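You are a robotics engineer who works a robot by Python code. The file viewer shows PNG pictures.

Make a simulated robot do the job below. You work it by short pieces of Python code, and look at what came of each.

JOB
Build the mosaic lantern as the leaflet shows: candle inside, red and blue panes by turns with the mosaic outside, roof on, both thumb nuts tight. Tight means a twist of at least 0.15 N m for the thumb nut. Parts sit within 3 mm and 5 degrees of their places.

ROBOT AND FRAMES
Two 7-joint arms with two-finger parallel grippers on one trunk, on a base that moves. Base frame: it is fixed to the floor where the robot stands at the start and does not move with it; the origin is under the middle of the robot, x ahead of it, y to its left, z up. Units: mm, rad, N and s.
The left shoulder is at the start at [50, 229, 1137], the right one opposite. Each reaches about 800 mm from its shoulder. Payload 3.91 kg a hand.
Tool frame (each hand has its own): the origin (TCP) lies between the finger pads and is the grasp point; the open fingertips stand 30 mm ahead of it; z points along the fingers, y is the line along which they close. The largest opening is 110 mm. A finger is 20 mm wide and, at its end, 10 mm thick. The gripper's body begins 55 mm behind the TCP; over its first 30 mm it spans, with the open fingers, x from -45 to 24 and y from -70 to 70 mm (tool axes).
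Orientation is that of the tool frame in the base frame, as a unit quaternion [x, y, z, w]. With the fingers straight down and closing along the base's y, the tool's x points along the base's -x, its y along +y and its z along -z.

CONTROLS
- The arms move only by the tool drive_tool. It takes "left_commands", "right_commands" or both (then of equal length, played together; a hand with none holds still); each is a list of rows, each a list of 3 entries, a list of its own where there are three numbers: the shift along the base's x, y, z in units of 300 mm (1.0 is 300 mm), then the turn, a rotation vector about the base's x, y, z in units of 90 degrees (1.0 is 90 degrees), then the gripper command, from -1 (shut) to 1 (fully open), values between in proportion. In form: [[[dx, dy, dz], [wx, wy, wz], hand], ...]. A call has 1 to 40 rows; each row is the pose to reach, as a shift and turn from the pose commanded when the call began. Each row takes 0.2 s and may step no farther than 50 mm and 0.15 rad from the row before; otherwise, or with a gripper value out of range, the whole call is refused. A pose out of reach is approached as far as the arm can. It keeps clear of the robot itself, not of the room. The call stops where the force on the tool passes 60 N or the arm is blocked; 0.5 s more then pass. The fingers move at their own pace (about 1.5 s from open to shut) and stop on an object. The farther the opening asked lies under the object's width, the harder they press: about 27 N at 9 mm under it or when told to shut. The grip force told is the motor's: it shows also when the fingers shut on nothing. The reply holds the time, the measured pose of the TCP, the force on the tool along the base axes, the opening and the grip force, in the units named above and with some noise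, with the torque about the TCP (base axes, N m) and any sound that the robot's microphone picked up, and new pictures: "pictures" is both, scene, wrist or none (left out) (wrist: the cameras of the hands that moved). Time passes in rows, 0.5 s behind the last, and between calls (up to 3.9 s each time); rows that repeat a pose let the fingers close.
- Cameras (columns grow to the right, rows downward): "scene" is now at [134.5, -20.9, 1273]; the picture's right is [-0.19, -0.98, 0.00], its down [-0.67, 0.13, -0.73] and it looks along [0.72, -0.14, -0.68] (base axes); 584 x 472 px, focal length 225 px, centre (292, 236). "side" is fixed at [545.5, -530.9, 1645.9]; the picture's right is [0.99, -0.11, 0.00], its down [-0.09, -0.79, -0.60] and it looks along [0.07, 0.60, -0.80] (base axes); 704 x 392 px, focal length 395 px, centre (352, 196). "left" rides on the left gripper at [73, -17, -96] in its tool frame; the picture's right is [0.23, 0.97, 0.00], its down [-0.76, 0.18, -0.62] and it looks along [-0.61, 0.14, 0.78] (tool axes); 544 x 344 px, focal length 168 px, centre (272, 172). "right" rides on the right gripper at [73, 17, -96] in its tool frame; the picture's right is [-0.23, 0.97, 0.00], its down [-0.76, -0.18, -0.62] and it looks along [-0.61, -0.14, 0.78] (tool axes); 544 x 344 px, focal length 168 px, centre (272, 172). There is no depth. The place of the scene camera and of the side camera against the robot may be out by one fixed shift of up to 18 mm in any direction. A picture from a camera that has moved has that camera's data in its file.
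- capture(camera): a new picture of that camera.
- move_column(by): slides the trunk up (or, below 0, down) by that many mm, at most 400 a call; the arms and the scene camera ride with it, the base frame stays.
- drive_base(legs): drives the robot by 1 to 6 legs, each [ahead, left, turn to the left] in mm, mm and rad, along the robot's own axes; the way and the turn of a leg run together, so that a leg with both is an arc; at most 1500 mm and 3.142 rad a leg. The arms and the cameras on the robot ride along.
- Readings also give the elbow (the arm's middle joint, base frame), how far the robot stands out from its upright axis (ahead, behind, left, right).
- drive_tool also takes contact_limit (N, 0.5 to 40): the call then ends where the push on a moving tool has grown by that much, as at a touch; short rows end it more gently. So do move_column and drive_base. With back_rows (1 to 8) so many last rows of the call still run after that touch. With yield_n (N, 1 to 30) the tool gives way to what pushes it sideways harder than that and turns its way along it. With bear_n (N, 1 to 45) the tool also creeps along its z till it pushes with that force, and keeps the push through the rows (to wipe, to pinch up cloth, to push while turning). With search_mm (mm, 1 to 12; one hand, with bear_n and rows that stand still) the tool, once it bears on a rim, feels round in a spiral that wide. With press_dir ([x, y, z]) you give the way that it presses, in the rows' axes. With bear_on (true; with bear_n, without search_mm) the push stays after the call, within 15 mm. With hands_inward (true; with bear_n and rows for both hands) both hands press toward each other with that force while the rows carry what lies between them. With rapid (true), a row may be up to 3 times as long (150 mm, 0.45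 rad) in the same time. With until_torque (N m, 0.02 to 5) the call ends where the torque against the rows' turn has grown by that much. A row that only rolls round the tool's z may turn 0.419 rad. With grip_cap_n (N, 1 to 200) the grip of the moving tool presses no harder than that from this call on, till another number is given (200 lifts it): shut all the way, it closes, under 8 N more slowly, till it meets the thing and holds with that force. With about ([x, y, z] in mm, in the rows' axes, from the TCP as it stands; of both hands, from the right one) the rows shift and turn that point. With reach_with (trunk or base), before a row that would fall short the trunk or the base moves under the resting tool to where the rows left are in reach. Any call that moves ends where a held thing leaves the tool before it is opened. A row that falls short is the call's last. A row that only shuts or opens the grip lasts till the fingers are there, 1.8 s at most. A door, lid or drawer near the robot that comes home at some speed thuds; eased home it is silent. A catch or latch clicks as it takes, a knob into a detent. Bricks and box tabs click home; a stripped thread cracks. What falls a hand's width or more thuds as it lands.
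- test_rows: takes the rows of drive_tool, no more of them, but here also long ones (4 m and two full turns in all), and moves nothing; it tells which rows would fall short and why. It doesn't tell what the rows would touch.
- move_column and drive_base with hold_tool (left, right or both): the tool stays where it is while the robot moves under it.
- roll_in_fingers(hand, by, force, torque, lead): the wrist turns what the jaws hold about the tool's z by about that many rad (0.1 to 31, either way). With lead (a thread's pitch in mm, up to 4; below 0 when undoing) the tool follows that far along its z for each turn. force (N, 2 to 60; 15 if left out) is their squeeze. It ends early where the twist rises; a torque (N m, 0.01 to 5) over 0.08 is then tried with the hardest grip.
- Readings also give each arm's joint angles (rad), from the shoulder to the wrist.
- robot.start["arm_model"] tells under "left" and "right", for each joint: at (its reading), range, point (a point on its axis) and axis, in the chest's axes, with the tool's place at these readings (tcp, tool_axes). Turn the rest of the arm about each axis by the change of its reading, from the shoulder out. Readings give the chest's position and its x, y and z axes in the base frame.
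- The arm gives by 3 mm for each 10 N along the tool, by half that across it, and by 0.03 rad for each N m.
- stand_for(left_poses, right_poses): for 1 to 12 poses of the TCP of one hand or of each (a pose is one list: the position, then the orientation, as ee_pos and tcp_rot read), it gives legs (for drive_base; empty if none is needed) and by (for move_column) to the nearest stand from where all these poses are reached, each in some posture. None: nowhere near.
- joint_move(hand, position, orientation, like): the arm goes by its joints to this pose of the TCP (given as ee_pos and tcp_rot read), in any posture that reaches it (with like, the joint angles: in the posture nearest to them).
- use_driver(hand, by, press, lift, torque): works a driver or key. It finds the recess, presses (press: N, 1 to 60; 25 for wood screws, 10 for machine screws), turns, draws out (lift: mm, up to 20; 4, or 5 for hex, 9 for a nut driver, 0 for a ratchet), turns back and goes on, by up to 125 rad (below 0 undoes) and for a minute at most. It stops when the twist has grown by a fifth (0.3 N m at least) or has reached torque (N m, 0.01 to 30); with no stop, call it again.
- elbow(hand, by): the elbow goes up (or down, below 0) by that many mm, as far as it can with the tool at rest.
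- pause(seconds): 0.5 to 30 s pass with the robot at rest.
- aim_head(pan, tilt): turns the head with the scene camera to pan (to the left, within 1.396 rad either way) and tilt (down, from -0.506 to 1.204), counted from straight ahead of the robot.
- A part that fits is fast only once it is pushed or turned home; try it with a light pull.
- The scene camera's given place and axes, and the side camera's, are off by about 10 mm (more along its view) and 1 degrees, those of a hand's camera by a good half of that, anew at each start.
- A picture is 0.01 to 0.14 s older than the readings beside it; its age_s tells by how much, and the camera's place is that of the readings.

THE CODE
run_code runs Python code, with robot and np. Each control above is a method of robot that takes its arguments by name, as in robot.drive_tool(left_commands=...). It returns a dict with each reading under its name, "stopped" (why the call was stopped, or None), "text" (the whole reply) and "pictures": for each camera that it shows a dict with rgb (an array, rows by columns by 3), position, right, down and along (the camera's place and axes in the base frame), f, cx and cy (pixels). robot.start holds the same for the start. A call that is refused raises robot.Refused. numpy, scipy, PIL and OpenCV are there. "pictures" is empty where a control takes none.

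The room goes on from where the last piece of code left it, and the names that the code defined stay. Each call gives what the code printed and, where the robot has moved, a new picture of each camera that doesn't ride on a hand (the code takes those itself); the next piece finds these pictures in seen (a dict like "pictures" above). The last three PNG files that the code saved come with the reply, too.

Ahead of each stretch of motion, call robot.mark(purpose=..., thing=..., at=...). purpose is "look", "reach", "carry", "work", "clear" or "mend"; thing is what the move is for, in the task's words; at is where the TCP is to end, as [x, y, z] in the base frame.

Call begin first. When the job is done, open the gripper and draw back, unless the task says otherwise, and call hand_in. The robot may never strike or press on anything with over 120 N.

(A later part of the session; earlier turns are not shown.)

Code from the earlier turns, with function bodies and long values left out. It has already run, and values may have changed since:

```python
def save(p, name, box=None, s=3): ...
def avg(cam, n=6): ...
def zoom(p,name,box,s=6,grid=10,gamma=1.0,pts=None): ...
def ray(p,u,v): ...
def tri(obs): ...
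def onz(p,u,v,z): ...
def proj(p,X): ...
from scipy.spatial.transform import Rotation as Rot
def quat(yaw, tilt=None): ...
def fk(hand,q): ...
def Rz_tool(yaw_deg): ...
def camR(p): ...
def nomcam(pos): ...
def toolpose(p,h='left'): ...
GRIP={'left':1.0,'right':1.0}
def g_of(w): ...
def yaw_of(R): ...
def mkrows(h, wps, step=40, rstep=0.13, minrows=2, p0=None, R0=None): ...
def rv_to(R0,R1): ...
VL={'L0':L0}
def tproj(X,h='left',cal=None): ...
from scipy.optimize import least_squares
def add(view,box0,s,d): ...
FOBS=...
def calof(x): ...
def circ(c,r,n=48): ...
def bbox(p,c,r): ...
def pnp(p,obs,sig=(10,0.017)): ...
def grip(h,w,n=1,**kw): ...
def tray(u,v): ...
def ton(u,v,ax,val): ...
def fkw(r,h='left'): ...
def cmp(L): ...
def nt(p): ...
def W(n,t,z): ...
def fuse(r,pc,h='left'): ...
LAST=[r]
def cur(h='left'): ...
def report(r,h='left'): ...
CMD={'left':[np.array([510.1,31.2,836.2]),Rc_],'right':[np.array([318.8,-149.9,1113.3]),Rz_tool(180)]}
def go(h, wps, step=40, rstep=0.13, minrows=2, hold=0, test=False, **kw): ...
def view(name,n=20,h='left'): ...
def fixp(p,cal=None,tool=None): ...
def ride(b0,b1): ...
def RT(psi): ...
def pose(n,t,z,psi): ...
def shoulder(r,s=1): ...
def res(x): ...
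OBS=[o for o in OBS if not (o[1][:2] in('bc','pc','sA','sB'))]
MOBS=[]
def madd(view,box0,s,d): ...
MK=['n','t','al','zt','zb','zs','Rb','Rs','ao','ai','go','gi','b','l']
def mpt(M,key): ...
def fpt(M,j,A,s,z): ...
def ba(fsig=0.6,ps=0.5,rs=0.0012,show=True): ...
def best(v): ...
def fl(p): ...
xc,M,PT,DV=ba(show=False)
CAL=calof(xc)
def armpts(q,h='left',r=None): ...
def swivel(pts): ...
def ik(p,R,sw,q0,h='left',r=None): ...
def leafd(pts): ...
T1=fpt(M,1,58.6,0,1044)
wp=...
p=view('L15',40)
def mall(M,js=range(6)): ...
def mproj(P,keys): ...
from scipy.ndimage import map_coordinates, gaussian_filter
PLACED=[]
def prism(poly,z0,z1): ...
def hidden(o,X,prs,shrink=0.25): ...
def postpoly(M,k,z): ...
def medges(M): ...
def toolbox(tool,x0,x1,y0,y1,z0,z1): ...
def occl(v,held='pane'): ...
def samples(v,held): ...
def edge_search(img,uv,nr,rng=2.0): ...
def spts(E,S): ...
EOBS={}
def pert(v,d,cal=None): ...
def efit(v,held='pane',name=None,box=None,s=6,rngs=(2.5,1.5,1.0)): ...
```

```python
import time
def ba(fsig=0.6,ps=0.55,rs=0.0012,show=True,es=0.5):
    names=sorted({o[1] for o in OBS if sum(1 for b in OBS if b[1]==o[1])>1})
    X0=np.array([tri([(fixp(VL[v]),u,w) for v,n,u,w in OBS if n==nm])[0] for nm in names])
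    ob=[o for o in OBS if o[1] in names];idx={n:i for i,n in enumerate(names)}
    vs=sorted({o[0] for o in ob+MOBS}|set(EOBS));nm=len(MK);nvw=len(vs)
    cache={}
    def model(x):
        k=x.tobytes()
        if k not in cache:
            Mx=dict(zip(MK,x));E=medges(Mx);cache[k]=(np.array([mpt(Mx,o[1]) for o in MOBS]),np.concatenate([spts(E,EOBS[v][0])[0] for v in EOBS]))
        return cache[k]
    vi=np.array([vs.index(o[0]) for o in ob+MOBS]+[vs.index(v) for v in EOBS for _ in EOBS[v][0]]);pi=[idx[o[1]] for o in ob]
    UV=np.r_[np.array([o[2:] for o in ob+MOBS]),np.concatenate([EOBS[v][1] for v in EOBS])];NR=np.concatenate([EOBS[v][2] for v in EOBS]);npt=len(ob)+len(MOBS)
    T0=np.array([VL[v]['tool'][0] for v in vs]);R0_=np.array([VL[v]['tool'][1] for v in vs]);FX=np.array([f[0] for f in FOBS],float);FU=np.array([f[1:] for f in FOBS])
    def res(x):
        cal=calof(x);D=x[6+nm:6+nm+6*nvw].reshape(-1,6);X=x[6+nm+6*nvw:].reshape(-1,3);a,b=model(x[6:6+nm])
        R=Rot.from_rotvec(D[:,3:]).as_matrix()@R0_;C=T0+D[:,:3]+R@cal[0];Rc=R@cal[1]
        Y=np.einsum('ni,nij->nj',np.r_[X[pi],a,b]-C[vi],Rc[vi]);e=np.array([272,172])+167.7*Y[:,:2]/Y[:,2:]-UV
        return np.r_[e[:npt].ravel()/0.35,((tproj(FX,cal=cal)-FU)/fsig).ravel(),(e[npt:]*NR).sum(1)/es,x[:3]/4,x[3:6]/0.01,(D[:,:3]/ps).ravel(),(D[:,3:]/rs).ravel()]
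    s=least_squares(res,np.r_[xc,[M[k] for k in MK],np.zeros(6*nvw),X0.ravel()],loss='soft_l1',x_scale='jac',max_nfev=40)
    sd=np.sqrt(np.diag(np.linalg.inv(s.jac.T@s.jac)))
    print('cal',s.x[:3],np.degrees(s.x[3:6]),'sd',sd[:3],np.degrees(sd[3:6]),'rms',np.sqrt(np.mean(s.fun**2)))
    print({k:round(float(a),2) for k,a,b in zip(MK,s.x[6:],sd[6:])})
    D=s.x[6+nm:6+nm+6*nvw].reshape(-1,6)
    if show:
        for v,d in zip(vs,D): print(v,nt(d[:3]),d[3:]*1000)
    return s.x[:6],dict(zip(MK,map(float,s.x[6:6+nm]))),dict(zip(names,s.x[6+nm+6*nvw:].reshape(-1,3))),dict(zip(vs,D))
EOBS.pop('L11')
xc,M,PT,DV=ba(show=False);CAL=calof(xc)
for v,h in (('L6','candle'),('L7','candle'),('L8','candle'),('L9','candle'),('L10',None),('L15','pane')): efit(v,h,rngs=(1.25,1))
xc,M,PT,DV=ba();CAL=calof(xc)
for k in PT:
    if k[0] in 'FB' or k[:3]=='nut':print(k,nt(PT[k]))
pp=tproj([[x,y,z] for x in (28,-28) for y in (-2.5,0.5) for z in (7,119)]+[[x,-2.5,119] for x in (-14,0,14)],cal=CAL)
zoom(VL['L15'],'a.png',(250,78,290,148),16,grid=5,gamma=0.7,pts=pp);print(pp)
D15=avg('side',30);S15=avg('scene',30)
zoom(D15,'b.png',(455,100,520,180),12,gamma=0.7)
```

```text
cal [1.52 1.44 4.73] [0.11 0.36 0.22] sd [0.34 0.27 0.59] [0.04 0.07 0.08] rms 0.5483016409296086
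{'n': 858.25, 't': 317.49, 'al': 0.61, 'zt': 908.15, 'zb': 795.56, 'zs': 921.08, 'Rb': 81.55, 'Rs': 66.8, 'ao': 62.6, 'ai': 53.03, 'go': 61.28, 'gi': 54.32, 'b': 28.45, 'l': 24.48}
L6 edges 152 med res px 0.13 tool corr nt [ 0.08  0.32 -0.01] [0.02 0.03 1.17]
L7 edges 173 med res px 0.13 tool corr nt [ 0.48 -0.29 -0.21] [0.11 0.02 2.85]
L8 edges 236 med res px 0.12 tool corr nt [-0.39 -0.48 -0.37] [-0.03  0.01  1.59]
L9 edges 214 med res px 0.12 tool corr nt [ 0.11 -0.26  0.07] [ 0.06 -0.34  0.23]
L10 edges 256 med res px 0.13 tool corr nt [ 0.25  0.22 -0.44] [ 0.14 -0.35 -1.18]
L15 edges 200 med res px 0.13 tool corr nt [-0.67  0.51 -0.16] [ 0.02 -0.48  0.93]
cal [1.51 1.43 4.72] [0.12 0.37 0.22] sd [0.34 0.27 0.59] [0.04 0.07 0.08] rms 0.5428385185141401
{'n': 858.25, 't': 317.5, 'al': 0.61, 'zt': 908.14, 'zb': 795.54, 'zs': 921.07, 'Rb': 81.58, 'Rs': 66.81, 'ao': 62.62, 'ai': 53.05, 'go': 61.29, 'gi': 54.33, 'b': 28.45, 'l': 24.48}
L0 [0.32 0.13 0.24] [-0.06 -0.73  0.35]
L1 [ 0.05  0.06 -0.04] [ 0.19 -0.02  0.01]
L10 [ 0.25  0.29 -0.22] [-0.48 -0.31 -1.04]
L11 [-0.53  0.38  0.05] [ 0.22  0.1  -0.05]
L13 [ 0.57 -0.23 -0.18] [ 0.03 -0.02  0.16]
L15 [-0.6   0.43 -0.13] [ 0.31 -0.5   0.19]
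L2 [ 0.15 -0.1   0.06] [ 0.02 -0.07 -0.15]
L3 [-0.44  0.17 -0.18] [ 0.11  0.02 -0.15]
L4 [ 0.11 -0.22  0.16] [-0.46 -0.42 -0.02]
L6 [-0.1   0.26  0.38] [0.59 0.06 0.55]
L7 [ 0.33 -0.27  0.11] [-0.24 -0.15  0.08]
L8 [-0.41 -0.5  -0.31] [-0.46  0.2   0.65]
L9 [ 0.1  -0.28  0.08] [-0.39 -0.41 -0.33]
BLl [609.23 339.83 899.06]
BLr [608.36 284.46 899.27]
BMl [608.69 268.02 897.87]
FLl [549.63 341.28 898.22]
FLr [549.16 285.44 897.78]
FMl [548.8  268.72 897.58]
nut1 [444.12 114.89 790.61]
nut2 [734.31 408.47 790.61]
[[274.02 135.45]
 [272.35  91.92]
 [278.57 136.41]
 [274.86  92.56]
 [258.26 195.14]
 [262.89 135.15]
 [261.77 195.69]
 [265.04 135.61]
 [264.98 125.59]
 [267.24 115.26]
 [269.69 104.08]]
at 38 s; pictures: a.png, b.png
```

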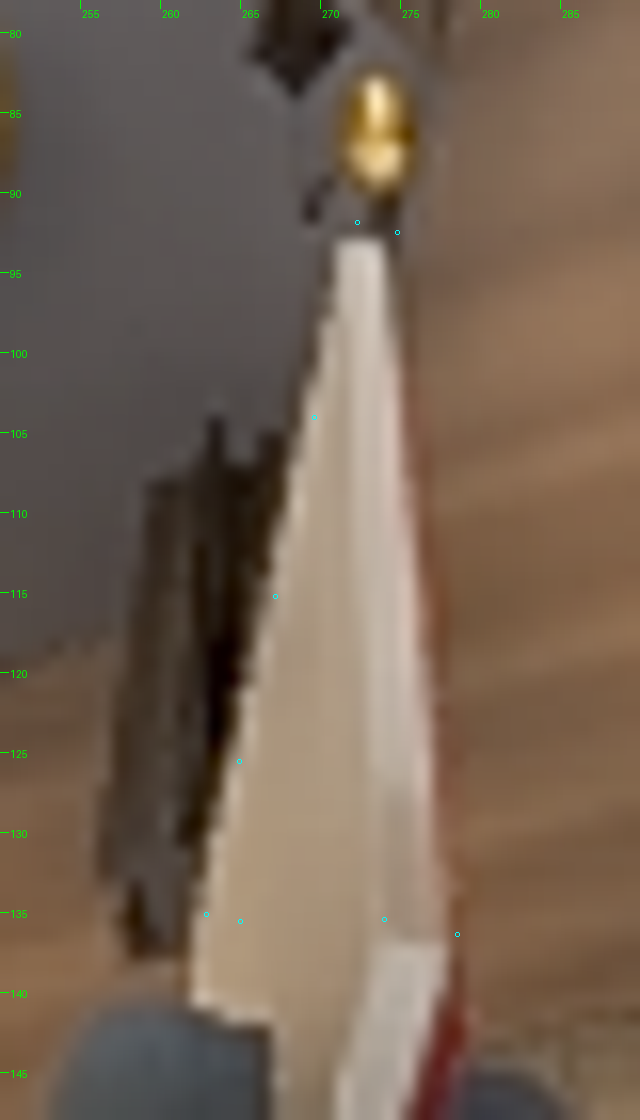

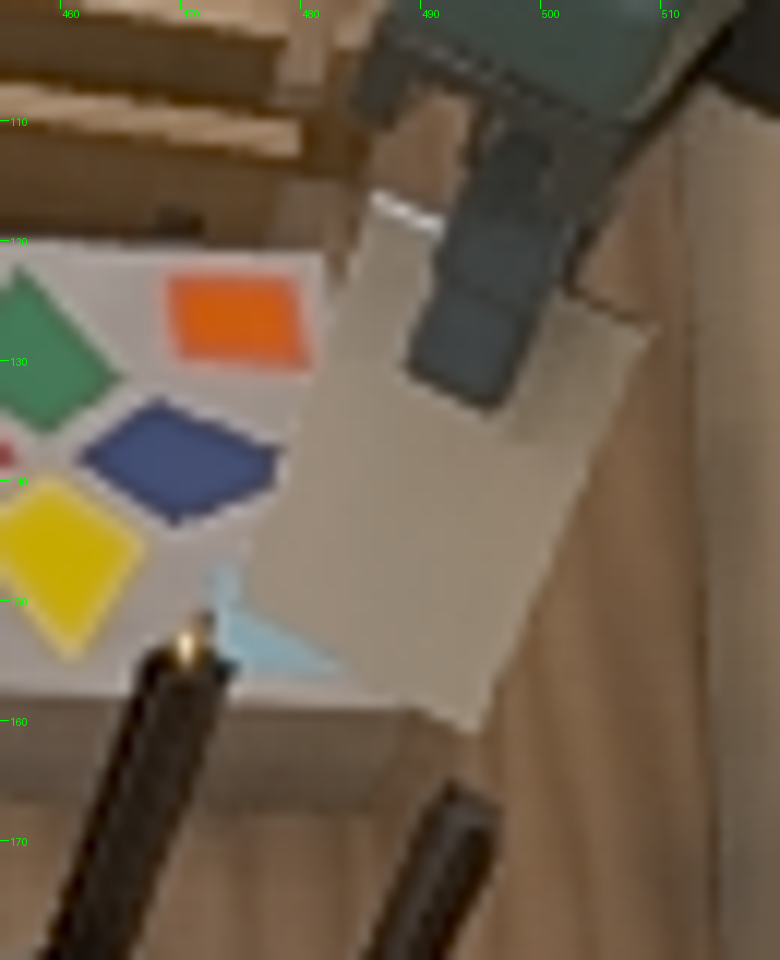

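```python
def btool(v):
    d=DV.get(v,np.zeros(6));return VL[v]['tool'][0]+d[:3],Rot.from_rotvec(d[3:]).as_matrix()@VL[v]['tool'][1]
def fcoord(j,X):
    o=fpt(M,j,0,0,0);return np.array([(X-o)@(fpt(M,j,1,0,0)-o),(X-o)@(fpt(M,j,0,1,0)-o),X[2]])
AG=lambda:(M['go']+M['gi'])/2
def pane_err(v,j,pb):
    t,R=btool(v);X=t+R@pb;f=fcoord(j,X);dy=((yaw_of(R)+18-M['al']-60*j)%180)-90
    print(v,'pane bottom: out %.2f along %.2f above posts %.1f yaw err %.2f'%(f[0]-AG(),f[1],f[2]-M['zt'],dy),'tilt',R[:2,2]*1000)
    return fpt(M,j,AG(),0,X[2])-X,f[2]-M['zt']
print(ton(272.5,92.8,2,119),ton(275.8,136.9,2,6.3))
pb=ton(272.5,92.8,2,118.5)-[27.7,0,0]
e,hh=pane_err('L15',1,pb)
tg=CMD['left'][0]+e+[0,0,-(hh-4)]
robot.mark(purpose='carry',thing='red pane',at=fl(tg))
r=go('left',[(tg,None,None)],step=6)
view('L16',40);efit('L16','pane','a.png',(245,60,295,155),12);e,hh=pane_err('L16',1,pb)
```

```text
[ 27.12  -2.11 119.  ] [27.61 -1.25  6.3 ]
L15 pane bottom: out -0.28 along 0.66 above posts 16.3 yaw err 0.24 tilt [4.14 2.5 ]
t 39.3 stopped: None | pos [ 957.16   77.8  1030.37] nt [886.27 369.78] yaw 133.03 zax [3.72 1.31] off cmd [-0.74  1.23 -1.33] [ 1.3  -3.72  4.97] 
   F [0.6, 0.3, 0.5] T [0.01, 0.0, 0.02] w 5.0 gf 16.4 elbow nt [ 607.29  481.95 1192.  ] q [1.36, 0.679, -1.134, 0.86, 1.244, -1.686, -0.061] chest [243.0, 116.2, 1236.2]
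   extra {"left joints allow a turn about the tool's z of": [2.967, -3.142], 'stops so far': 2}
L16 edges 218 med res px 0.15 tool corr nt [ 0.16 -0.32  0.18] [ 0.06 -1.16  0.03]
L16 pane bottom: out -0.31 along 0.19 above posts 3.9 yaw err 0.42 tilt [4.87 1.37]
at 39 s; pictures: scene, side, a.png
```

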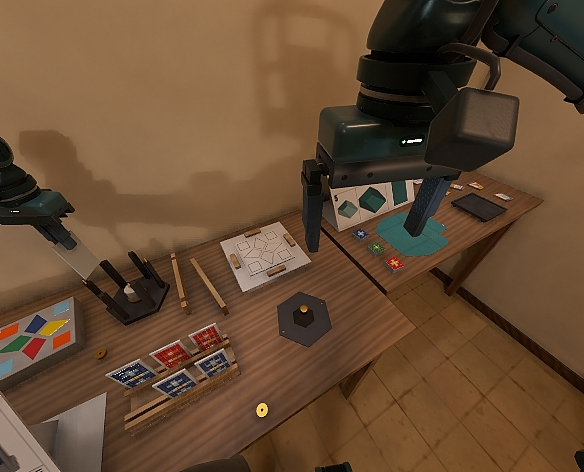

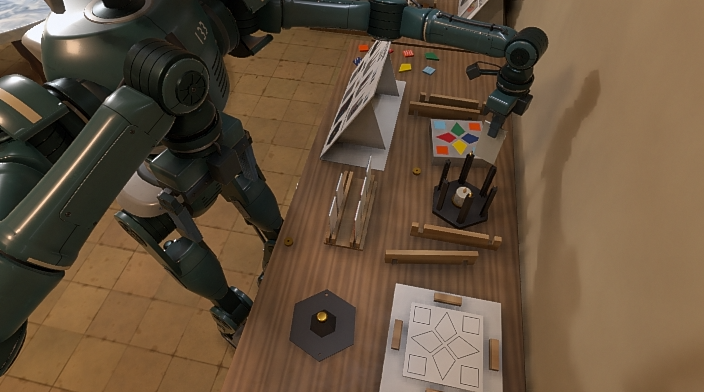

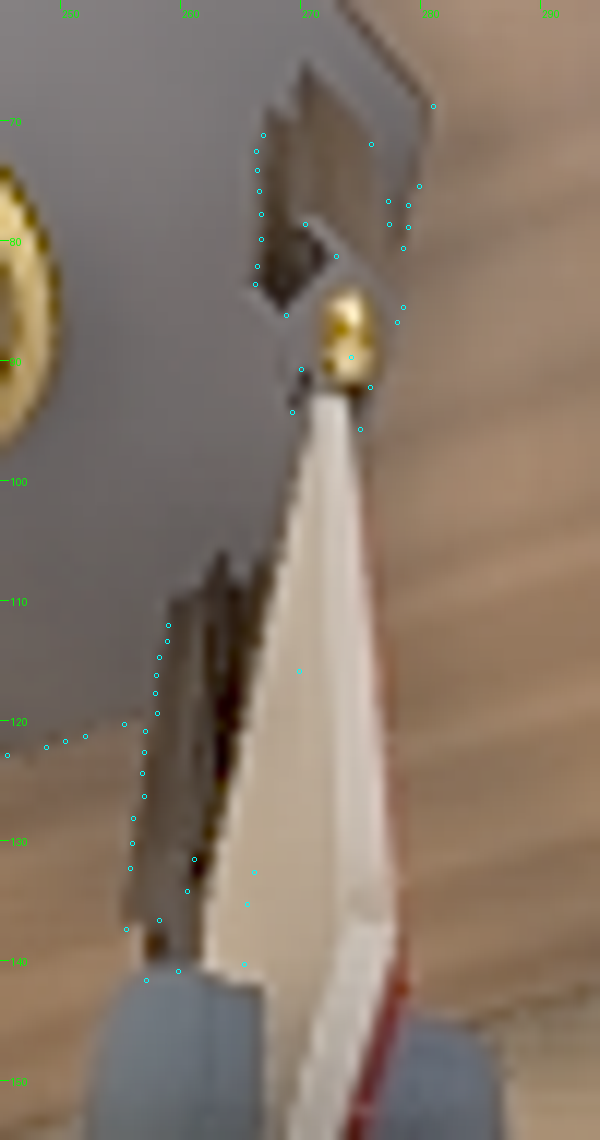

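```python
def rawmove(h,shifts,rv=None,**kw):
    rows=[[list(map(float,np.array(s)/300)),[0,0,0] if rv is None else list(map(float,np.array(rv[i])/(np.pi/2))),GRIP[h]] for i,s in enumerate(shifts)]
    off=cur(h)[0]-CMD[h][0];p0,R0=CMD[h]
    r=robot.drive_tool(**{h+'_commands':rows},**kw);LAST[0]=r
    S=np.r_[[np.zeros(3)],np.array(shifts)];V=np.r_[[np.zeros(3)],np.zeros((len(shifts),3)) if rv is None else np.array(rv)]
    if r['stopped']:
        dz=cur(h)[0][2]-off[2]-p0[2];s=np.array([np.interp(-dz,-S[:,2],S[:,i]) for i in range(3)]);w=np.array([np.interp(-dz,-S[:,2],V[:,i]) for i in range(3)])
    else: s=S[-1];w=V[-1]
    CMD[h]=[p0+s,Rot.from_rotvec(w).as_matrix()@R0];report(r,h);return r
def insert(v,j,pb,pt,lim=3.5):
    e,hh=pane_err(v,j,pb);t,R=btool(v);X=t+R@pt;e2=fpt(M,j,AG(),0,X[2])-X
    dy=((yaw_of(R)+18-M['al']-60*j)%180)-90
    tot=hh+M['zt']-M['zb'];print('travel',tot,'seat TCP z',t[2]-tot,e,e2)
    d=np.r_[np.linspace(0,hh+6,int((hh+6)/2)+1)[1:],np.linspace(hh+6,tot-5,21)[1:],np.linspace(tot-5,tot+3,5)[1:]]
    a=np.clip(d/max(hh-1,1),0,1);b=np.clip((d-hh)/(tot-hh),0,1)
    sh=[e*x+(e2-e)*y-[0,0,z] for x,y,z in zip(a,b,d)]
    return rawmove('left',sh,[[0,0,-np.radians(dy)*min(1,z/20)] for z in d],contact_limit=lim)
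pt=ton(275.8,136.9,2,6.3)-[27.7,0,0]
robot.mark(purpose='carry',thing='red pane',at=fl(fpt(M,1,59,0,914)))
r=insert('L16',1,pb,pt)
view('L17',30);efit('L17','pane','a.png',(60,0,360,230),4);e,hh=pane_err('L17',1,pb)
```

```text
L16 pane bottom: out -0.31 along 0.19 above posts 3.9 yaw err 0.42 tilt [4.87 1.37]
travel 116.49948952507646 seat TCP z 914.0461342511434 [0.36 0.08 0.  ] [ 0.51 -0.65  0.  ]
t 45.3 stopped: None | pos [957.45  75.83 912.07] nt [887.15 367.99] yaw 132.48 zax [3.7  0.39] off cmd [-0.96 -0.1  -0.13] [ 0.38 -3.7   2.67] 
   F [1.0, -0.7, 1.0] T [0.0, 0.0, 0.03] w 5.0 gf 16.6 elbow nt [ 606.01  458.72 1142.3 ] q [1.18, 0.592, -1.127, 0.695, 1.197, -1.457, -0.145] chest [242.9, 116.2, 1236.3]
   extra {"left joints allow a turn about the tool's z of": [2.793, -3.142], 'stops so far': 2}
L17 edges 352 med res px 0.12 tool corr nt [-0.01  0.93  0.1 ] [ 0.38 -0.57  0.51]
L17 pane bottom: out -0.54 along -0.68 above posts -114.5 yaw err -0.10 tilt [4.27 0.77]
at 45 s; pictures: scene, side, a.png
```

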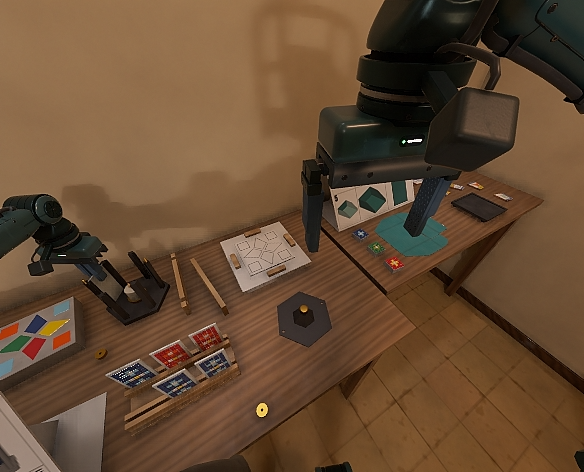

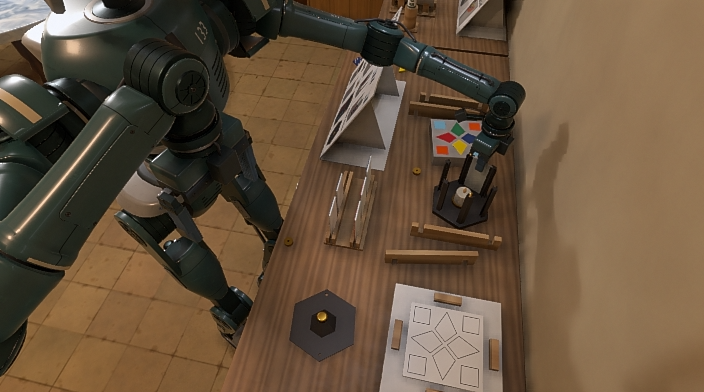

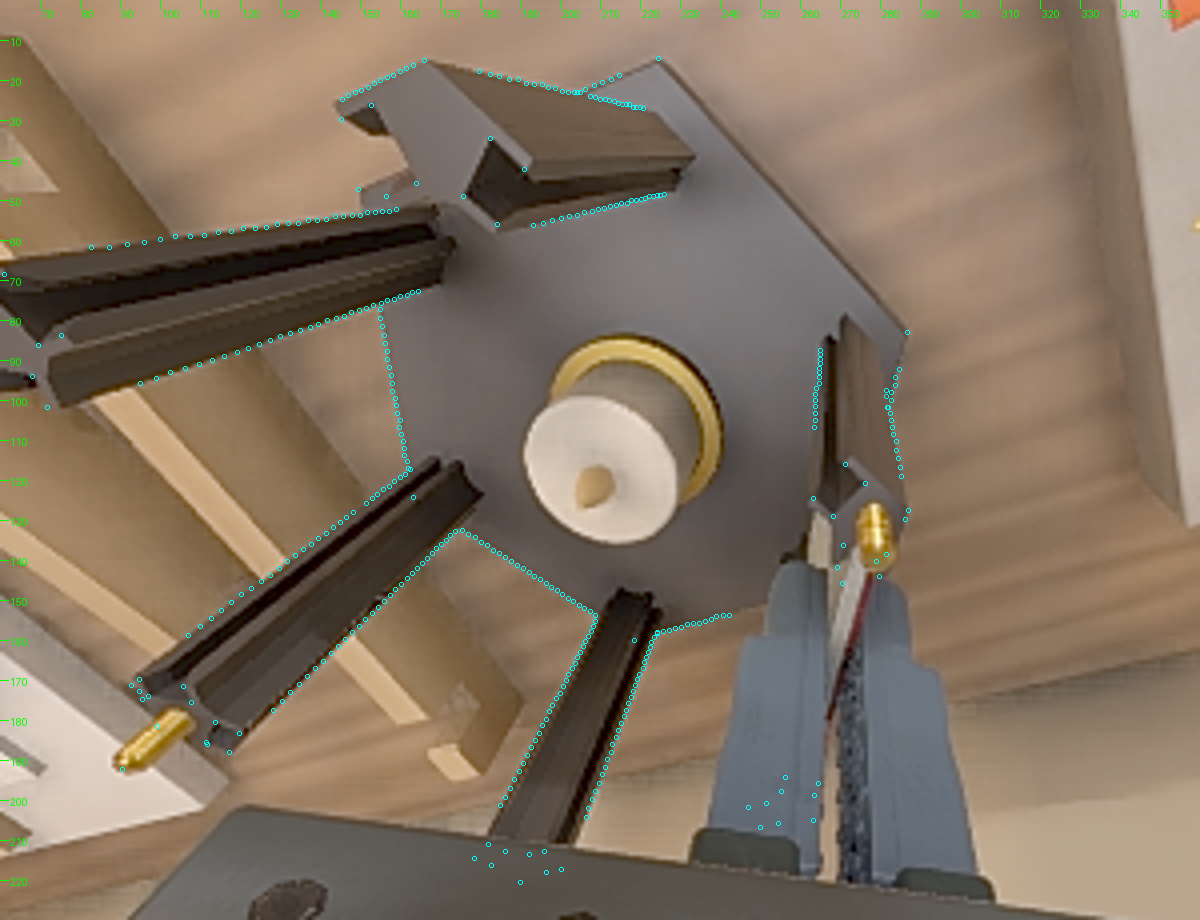

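```python
robot.mark(purpose='work',thing='red pane',at=fl(fpt(M,1,59,0,911)))
r=rawmove('left',[[0,0,-z] for z in np.linspace(0.7,4.2,6)],contact_limit=3.5)
view('L18',30);efit('L18','pane');e,hh=pane_err('L18',1,pb)
zoom(VL['L18'],'a.png',(245,105,305,195),12,gamma=0.6)
```

```text
t 46.6 stopped: stopped in row 4 (left hand): the force on the tool changed by as much as was asked; the commanded pose now lies on the row's line, as far along as the tool got | pos [957.44  75.74 912.12] nt [887.17 367.9 ] yaw 132.52 zax [3.93 0.48] off cmd [-0.97 -0.18 -0.08] [ 0.47 -3.93  3.34] 
   F [0.0, -0.1, -0.1] T [0.01, 0.0, 0.0] w 5.0 gf 16.8 elbow nt [ 602.93  457.19 1140.8 ] q [1.18, 0.592, -1.126, 0.695, 1.196, -1.457, -0.143] chest [242.9, 116.2, 1236.2]
   extra {"left joints allow a turn about the tool's z of": [2.793, -3.142], 'stops so far': 2, 'stopped in row 4 (left hand)': "the force on the tool changed by as much as was asked; the commanded pose now lies on the row's line, as far along as the tool got"}
L18 edges 353 med res px 0.12 tool corr nt [-0.17  0.85  0.13] [ 1.12 -0.2  -0.47]
L18 pane bottom: out -0.70 along -0.55 above posts -114.4 yaw err -0.12 tilt [4.13 1.6 ]
at 47 s; pictures: scene, side, a.png
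```

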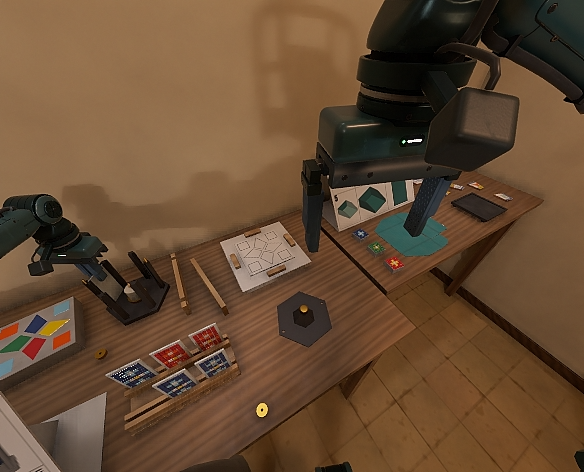

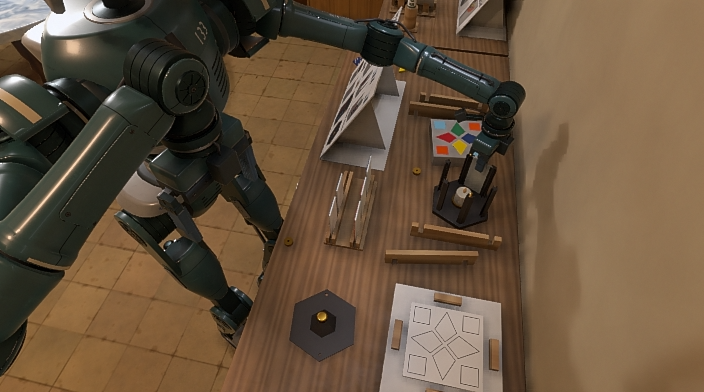

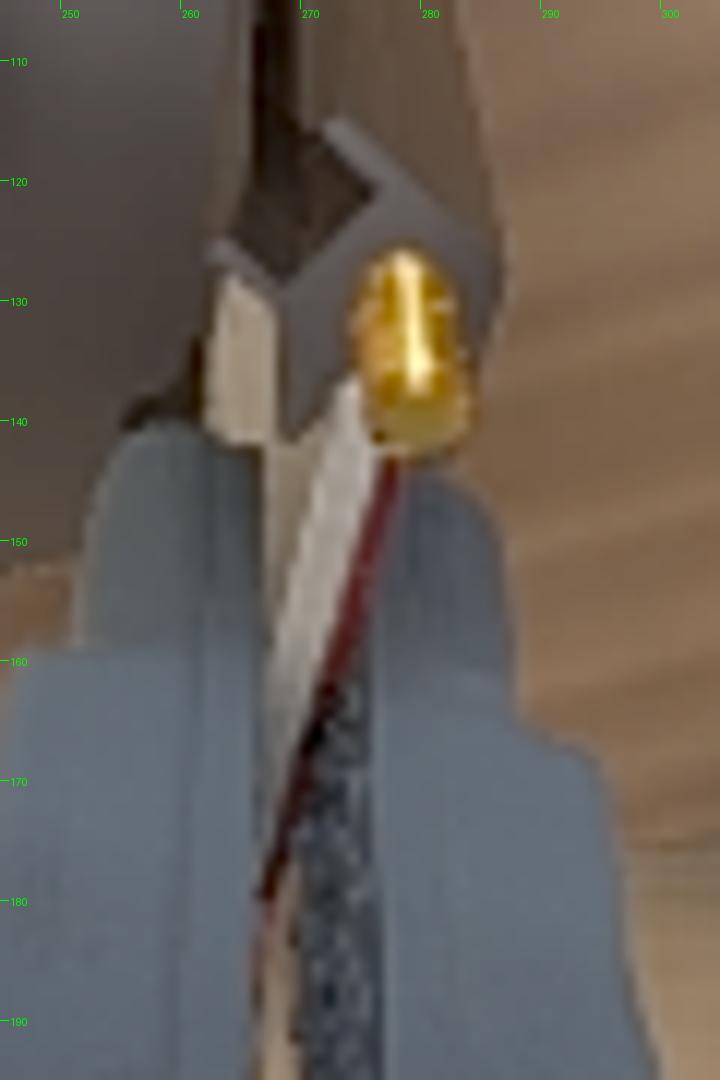

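```python
def view(name,n=20,h='left'):
    p=avg(h,n);p['tool']=fuse(LAST[0],p,h);p['w']=LAST[0][h+'_width'];p['cmd']=[CMD[h][0].copy(),CMD[h][1].copy()];p['placed']=list(PLACED);VL[name]=p;return p
PLACED.append(1)
for v,n_,u,w in OBS:
    if v=='L6' and n_[0] in 'BF': print(n_,nt(onz(best('L6'),u,w,897.7)))
P7=best('L7')
for uv in [(1324,202),(1191,325),(1158,357),(1072,439),(1285,351),(1248,381),(1153,455)]: print(nt(onz(P7,uv[0]/2.5,uv[1]/2.5,897.7)))
c=CMD['left'][0].copy()
robot.mark(purpose='clear',thing='red pane',at=fl([c[0],c[1],962]))
r=grip('left',20)
r=go('left',[([c[0],c[1],962],None,None)],step=25)
robot.mark(purpose='reach',thing='red pane',at=fl(W(607,167,945)))
r=go('left',[(W(850,345,980),RT(142),None),(W(650,195,972),RT(95),None),(W(607,167,945),RT(89.7),None)])
view('L19',30);P=best('L19')
zoom(VL['L19'],'a.png',(230,50,370,200),7,gamma=0.9,pts=proj(P,np.array([W(608,167+s*27.6,897.7) for s in (-1,1)])))
```

```text
FLr [548.99 285.27 897.7 ]
FLl [549.53 342.03 897.7 ]
FMl [549.01 268.84 897.7 ]
BRr [608.08 138.78 897.7 ]
BRl [608.36 195.1  897.7 ]
BMr [608.15 211.45 897.7 ]
BMl [608.63 268.09 897.7 ]
BLr [608.15 285.72 897.7 ]
BLl [609.28 341.63 897.7 ]
[607.93 212.66 897.7 ]
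[609.41 267.51 897.7 ]
[609.09 285.24 897.7 ]
[608.92 340.78 897.7 ]
[548.91 267.92 897.7 ]
[548.66 286.04 897.7 ]
[550.14 340.4  897.7 ]
t 47.1 stopped: None | pos [957.25  75.73 912.12] nt [887.   367.83] yaw 132.50 zax [3.05 1.71] off cmd [-1.16 -0.2  -0.08] [ 1.71 -3.05  3.04] 
   F [0.4, 0.5, 0.0] T [0.03, 0.0, -0.02] w 20.3 gf 0.1 elbow nt [ 602.93  457.19 1140.8 ] q [1.18, 0.592, -1.126, 0.696, 1.196, -1.459, -0.143] chest [243.0, 116.2, 1236.2]
   extra {'left_mean force': [0.18, 0.04, -0.02], 'right_mean force': [0.14, 0.06, -0.28], "left joints allow a turn about the tool's z of": [2.793, -3.142], 'stops so far': 2}
t 48.1 stopped: None | pos [958.74  76.3  962.17] nt [888.24 368.83] yaw 132.54 zax [3.26 1.32] off cmd [0.33 0.37 0.17] [ 1.32 -3.26  3.83] 
   F [-0.4, -0.1, 0.0] T [0.06, -0.01, -0.03] w 20.3 gf 0.2 elbow nt [ 605.02  469.86 1160.  ] q [1.239, 0.639, -1.103, 0.794, 1.196, -1.567, -0.103] chest [242.9, 116.2, 1236.2]
   extra {"left joints allow a turn about the tool's z of": [2.793, -3.142], 'stops so far': 2}
t 50.7 stopped: None | pos [627.78 -28.83 943.53] nt [605.97 166.57] yaw 71.64 zax [3.35 1.33] off cmd [-1.11 -0.09 -1.47] [ 1.33 -3.35 -1.05] 
   F [0.0, 0.8, 0.6] T [-0.02, 0.02, 0.01] w 20.3 gf 0.1 elbow nt [ 586.61  464.72 1108.1 ] q [1.045, 0.602, -1.293, 1.937, 1.154, -1.688, -0.007] chest [242.9, 116.1, 1236.0]
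   extra {"left joints allow a turn about the tool's z of": [2.967, -3.142], 'stops so far': 2}
at 51 s; pictures: scene, side, a.png
```

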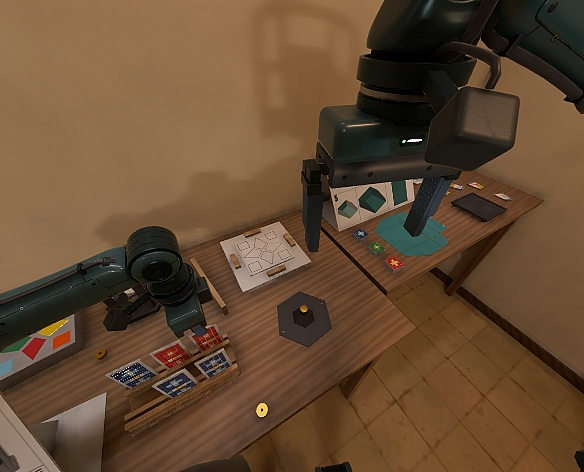

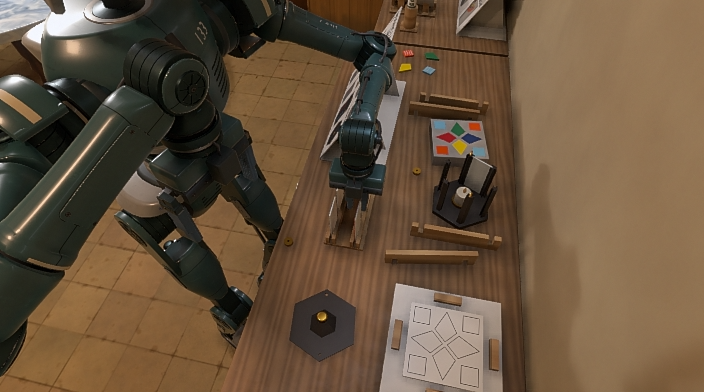

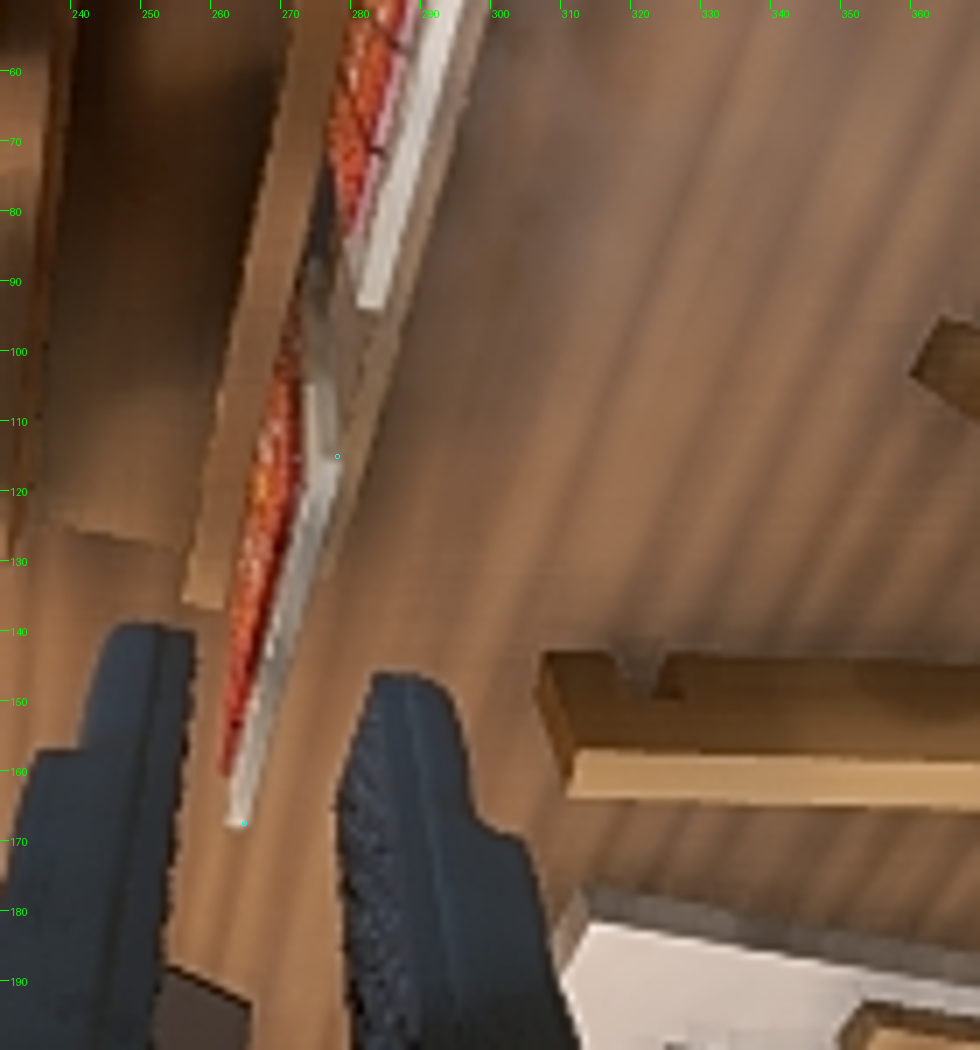

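```python
print([nt(onz(P,230+x/7,50+y/7,897.7)) for x,y in ((328,459),(236,829),(368,309))])
r=robot.elbow(hand='left',by=170);report(r)
def armstate():
    pts=armpts(np.array(LAST[0]['left_joint angles']))[2];print('swivel %.0f'%np.degrees(swivel(pts)),'leaflet dist',leafd(pts))
armstate()
view('L20',30);P=best('L20')
zoom(VL['L20'],'a.png',(245,80,305,180),11,gamma=0.9,pts=proj(P,np.array([W(607,166.5+s*27.6,897.7) for s in (-1,1)])))
```

```text
[array([607.  , 194.12, 897.7 ]), array([606.97, 138.16, 897.7 ]), array([607.3 , 211.08, 897.7 ])]
t 52.4 stopped: None | pos [627.58 -28.87 943.55] nt [605.78 166.48] yaw 71.73 zax [1.94 1.01] off cmd [-1.32 -0.12 -1.45] [ 1.01 -1.94  0.6 ] 
   F [0.0, -0.3, -0.8] T [0.02, -0.02, -0.03] w 20.3 gf 0.1 elbow nt [ 624.92  430.27 1278.4 ] q [1.754, 0.51, -2.138, 1.937, 1.553, -1.073, 0.129] chest [242.8, 114.9, 1237.4]
   extra {'stops so far': 2}
swivel 24 leaflet dist [233.27 195.46]
at 52 s; pictures: scene, side, a.png
```

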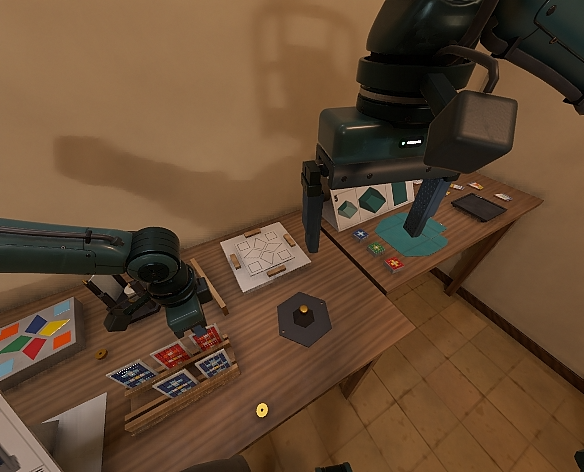

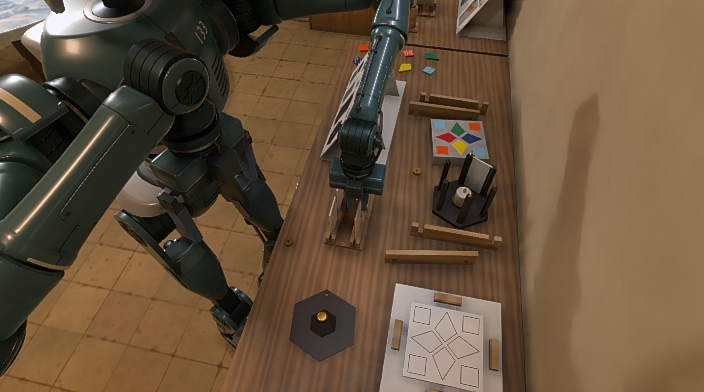

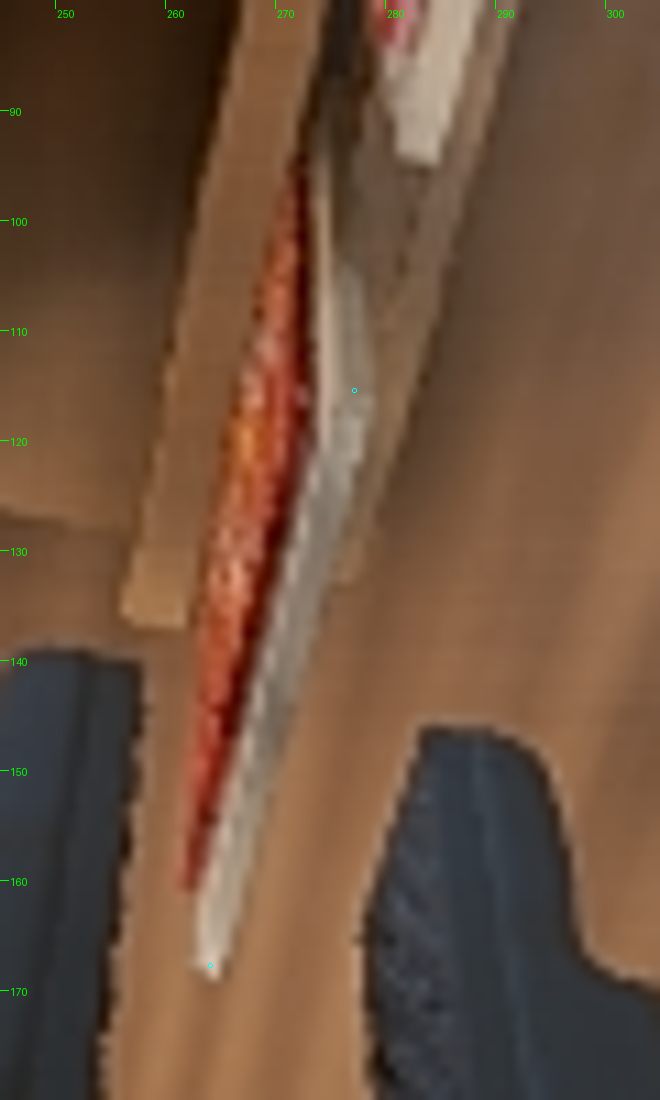

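```python
robot.mark(purpose='reach',thing='red pane',at=fl(W(606.5,166.3,904.5)))
r=go('left',[(W(607.5,166.8,905.6),RT(89.8),16)],step=18)
r=grip('left',0);ZP=cur()[0][2]
view('L21',20)
assert 3.5<r['left_width']<6.5
T=fpt(M,3,AG()+0.7,0,1040)
robot.mark(purpose='carry',thing='red pane',at=fl(T))
wp=[(W(607.5,166.8,955),RT(89.8),None),(W(612,167,1020),RT(89.8),None),(W(680,215,1055),RT(90),None),(fpt(M,3,AG()+25,10,1053),RT(90.5),None),(T,RT(90+M['al']),None)]
r=go('left',wp,step=35);armstate()
view('L22',40);efit('L22','pane','a.png',(240,40,380,170),8)
pp=tproj([[27.7,1,z] for z in (ZP-897.7,ZP-787.6)],cal=CAL);print(pp)
zoom(VL['L22'],'b.png',(255,78,295,148),16,grid=5,gamma=0.7,pts=pp)
```

```text
t 53.5 stopped: None | pos [628.14 -29.35 904.89] nt [606.46 166.19] yaw 71.68 zax [2.09 1.36] off cmd [-1.17 -0.26 -0.71] [ 1.36 -2.09 -2.09] 
   F [-0.5, -0.2, 0.2] T [0.0, 0.0, 0.01] w 17.2 gf 0.0 elbow nt [ 624.5   420.25 1250.8 ] q [1.665, 0.483, -2.164, 1.881, 1.475, -1.025, 0.141] chest [242.8, 114.8, 1237.4]
   extra {"left joints allow a turn about the tool's z of": [3.142, -2.793], 'stops so far': 2}
t 54.8 stopped: None | pos [627.93 -29.32 904.98] nt [606.26 166.16] yaw 71.68 zax [2.05 1.22] off cmd [-1.38 -0.23 -0.62] [ 1.22 -2.05 -2.17] 
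   F [-0.6, -0.6, -0.6] T [0.02, 0.0, -0.01] w 5.1 gf 15.6 elbow nt [ 624.5   420.25 1250.8 ] q [1.665, 0.483, -2.164, 1.883, 1.475, -1.025, 0.143] chest [242.8, 114.8, 1237.4]
   extra {'left_mean force': [0.17, 0.0, 0.05], 'right_mean force': [-0.1, -0.04, -0.04], "left joints allow a turn about the tool's z of": [3.142, -2.793], 'stops so far': 2}
t 57.7 stopped: None | pos [ 859.05   53.74 1038.75] nt [800.4  316.57] yaw 72.56 zax [-3.89 -0.57] off cmd [ 0.53 -0.5  -1.25] [-0.57  3.89 -0.86] 
   F [-0.2, 0.1, -0.9] T [0.01, -0.02, -0.02] w 5.1 gf 16.1 elbow nt [ 589.18  524.43 1292.5 ] q [1.873, 0.815, -2.073, 1.414, 1.827, -1.335, -0.728] chest [243.4, 114.5, 1236.6]
   extra {"left joints allow a turn about the tool's z of": [2.269, -3.84], 'stops so far': 2}
swivel 20 leaflet dist [251.7  239.34]
L22 edges 140 med res px 0.12 tool corr nt [-0.03  0.88  0.8 ] [ 0.08 -0.02  4.34]
[[279.19 136.79]
 [275.24  93.29]]
at 58 s; pictures: scene, side, a.png, b.png
```

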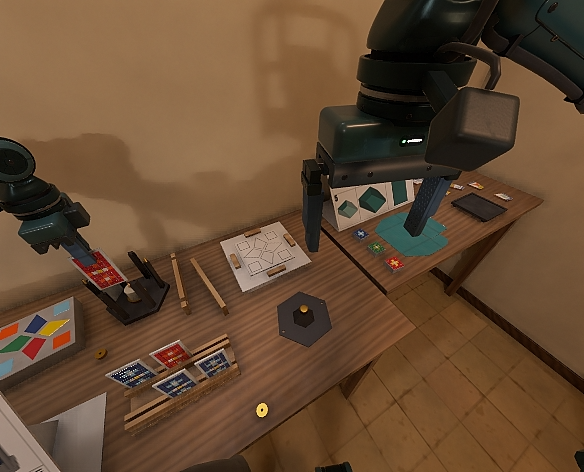

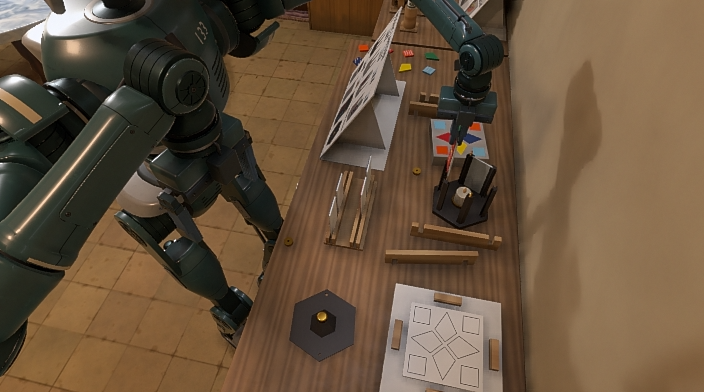

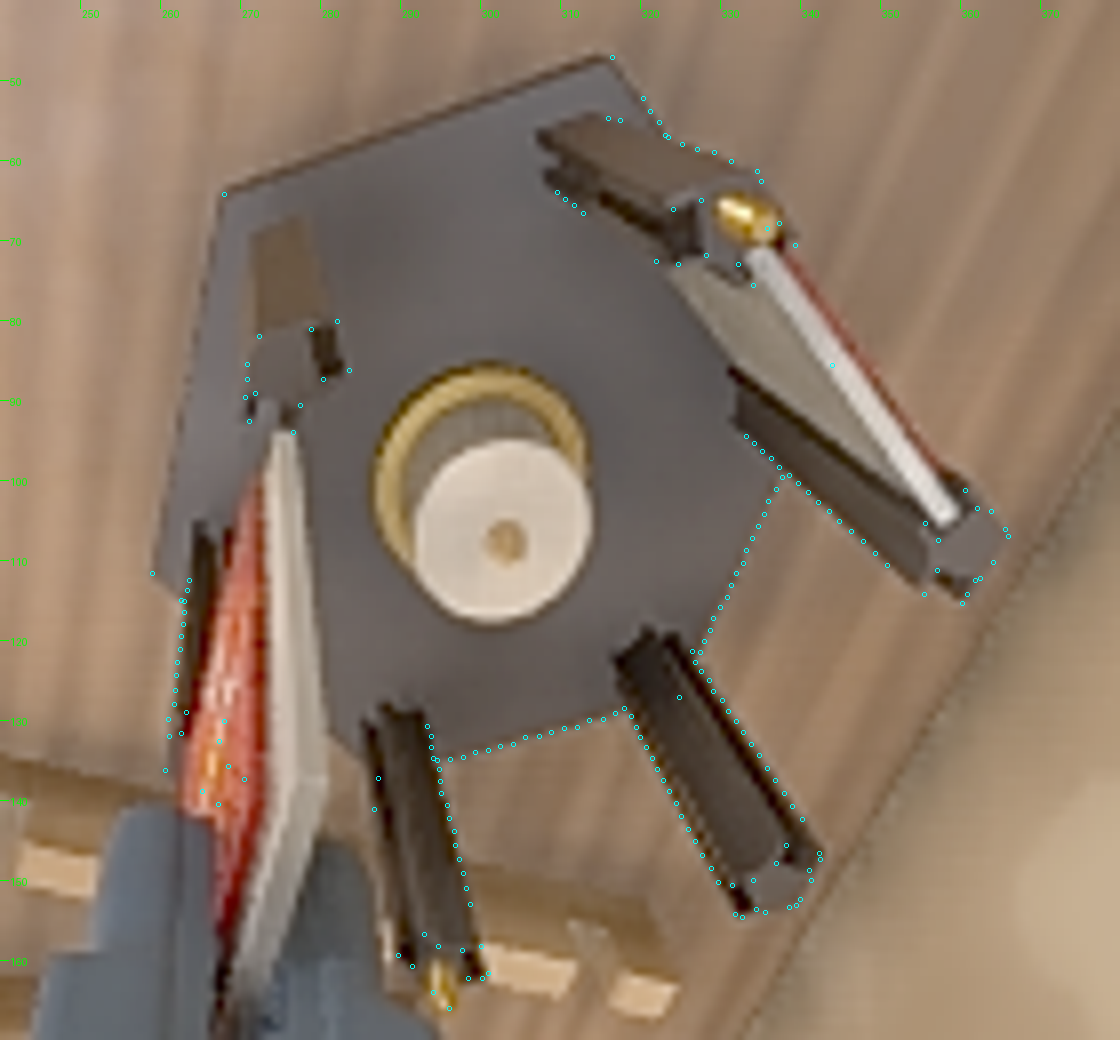

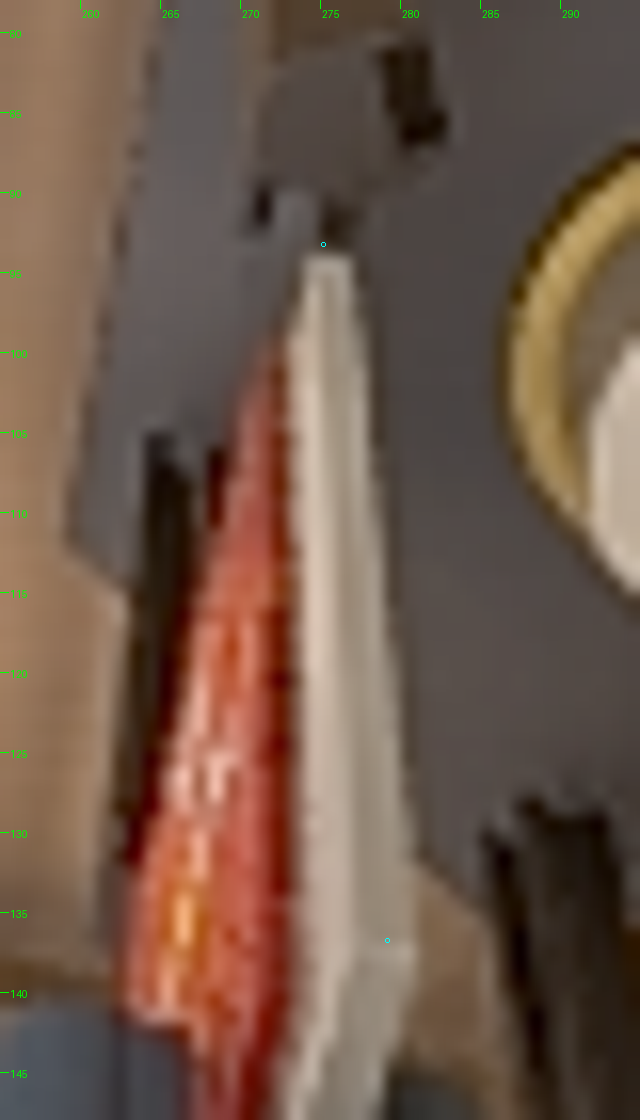

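```python
def insert(v,j,pb,pt,lim=3.5):
    e,hh=pane_err(v,j,pb);t,R=btool(v);X=t+R@pt;e2=fpt(M,j,AG(),0,X[2])-X
    dy=((yaw_of(R)+18-M['al']-60*j)%180)-90
    tot=hh+M['zt']-M['zb'];print('travel',tot,'seat TCP z',t[2]-tot,e,e2)
    d=np.r_[np.linspace(0,hh+6,int((hh+6)/2)+1)[1:],np.linspace(hh+6,tot-5,21)[1:],np.linspace(tot-5,tot+3.5,6)[1:]]
    a=np.clip(d/max(hh-1,1),0,1);b=np.clip((d-hh)/(tot-hh),0,1)
    sh=[e*x+(e2-e)*y-[0,0,z] for x,y,z in zip(a,b,d)]
    return rawmove('left',sh,[[0,0,-np.radians(dy)*min(1,z/20)] for z in d],contact_limit=lim)
NV=[22]
def nview(n=40):
    NV[0]+=1;v='L%d'%NV[0];view(v,n);return v
def place(v,j,ub,ut,thing):
    global pb,pt
    pb=ton(*ub,2,ZP-787.6)-[27.7,0,0];pt=ton(*ut,2,ZP-897.7)-[27.7,0,0];print(pb,pt)
    e,hh=pane_err(v,j,pb)
    robot.mark(purpose='carry',thing=thing,at=fl(fpt(M,j,AG()+1,0,ZP+7.8)))
    if np.linalg.norm(e)>0.6:
        go('left',[(CMD['left'][0]+e+[0,0,-(hh-4)],None,None)],step=6)
        v=nview();efit(v,'pane');e,hh=pane_err(v,j,pb)
        if np.linalg.norm(e)>1.2: print('not aligned');return v
    r=insert(v,j,pb,pt)
    v=nview(30);efit(v,'pane','a.png',(60,0,484,230),3);pane_err(v,j,pb);armstate();return v
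v=place('L22',3,(275.5,93.9),(278.8,137.4),'red pane')
```

```text
[ -0.58   1.45 117.38] [-0.47  0.87  7.28]
L22 pane bottom: out -0.97 along 0.20 above posts 14.0 yaw err 0.20 tilt [-3.86 -0.5 ]
t 58.5 stopped: None | pos [ 857.47   54.65 1029.15] nt [798.62 316.95] yaw 72.61 zax [-4.85 -0.32] off cmd [-0.18 -0.07 -0.83] [-0.32  4.85 -0.  ] 
   F [0.2, -0.3, 0.1] T [-0.01, 0.0, -0.02] w 5.1 gf 16.5 elbow nt [ 591.66  522.61 1291.3 ] q [1.855, 0.817, -2.075, 1.419, 1.819, -1.318, -0.721] chest [243.5, 114.6, 1236.6]
   extra {"left joints allow a turn about the tool's z of": [2.269, -3.84], 'stops so far': 2}
L23 edges 137 med res px 0.12 tool corr nt [0.9  0.84 0.29] [-0.12  0.05  1.31]
L23 pane bottom: out -0.01 along -0.11 above posts 3.9 yaw err 0.08 tilt [-4.89 -0.44]
L23 pane bottom: out -0.01 along -0.11 above posts 3.9 yaw err 0.08 tilt [-4.89 -0.44]
travel 116.51825377706632 seat TCP z 912.9233284707977 [-0.04 -0.11  0.  ] [-0.05 -0.43  0.  ]
t 64.9 stopped: stopped in row 29 (left hand): the force on the tool changed by as much as was asked; the commanded pose now lies on the row's line, as far along as the tool got | pos [856.88  54.86 912.89] nt [797.98 316.97] yaw 72.59 zax [-2.51 -0.54] off cmd [-0.72  0.58 -0.83] [-0.54  2.51  0.93] 
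   F [-0.1, 0.4, -0.3] T [0.05, -0.01, -0.01] w 5.1 gf 16.3 elbow nt [ 606.33  500.78 1236.9 ] q [1.611, 0.757, -2.094, 1.319, 1.738, -1.1, -0.728] chest [244.4, 115.4, 1237.8]
   extra {"left joints allow a turn about the tool's z of": [2.269, -3.84], 'stops so far': 2, 'stopped in row 29 (left hand)': "the force on the tool changed by as much as was asked; the commanded pose now lies on the row's line, as far along as the tool got"}
L24 edges 254 med res px 0.12 tool corr nt [1.08 0.99 0.35] [-0.02  0.13  0.13]
L24 pane bottom: out 0.19 along -0.36 above posts -112.3 yaw err -0.01 tilt [-2.64 -0.56]
swivel 24 leaflet dist [197.41 164.49]
at 65 s; pictures: scene, side, a.png
```

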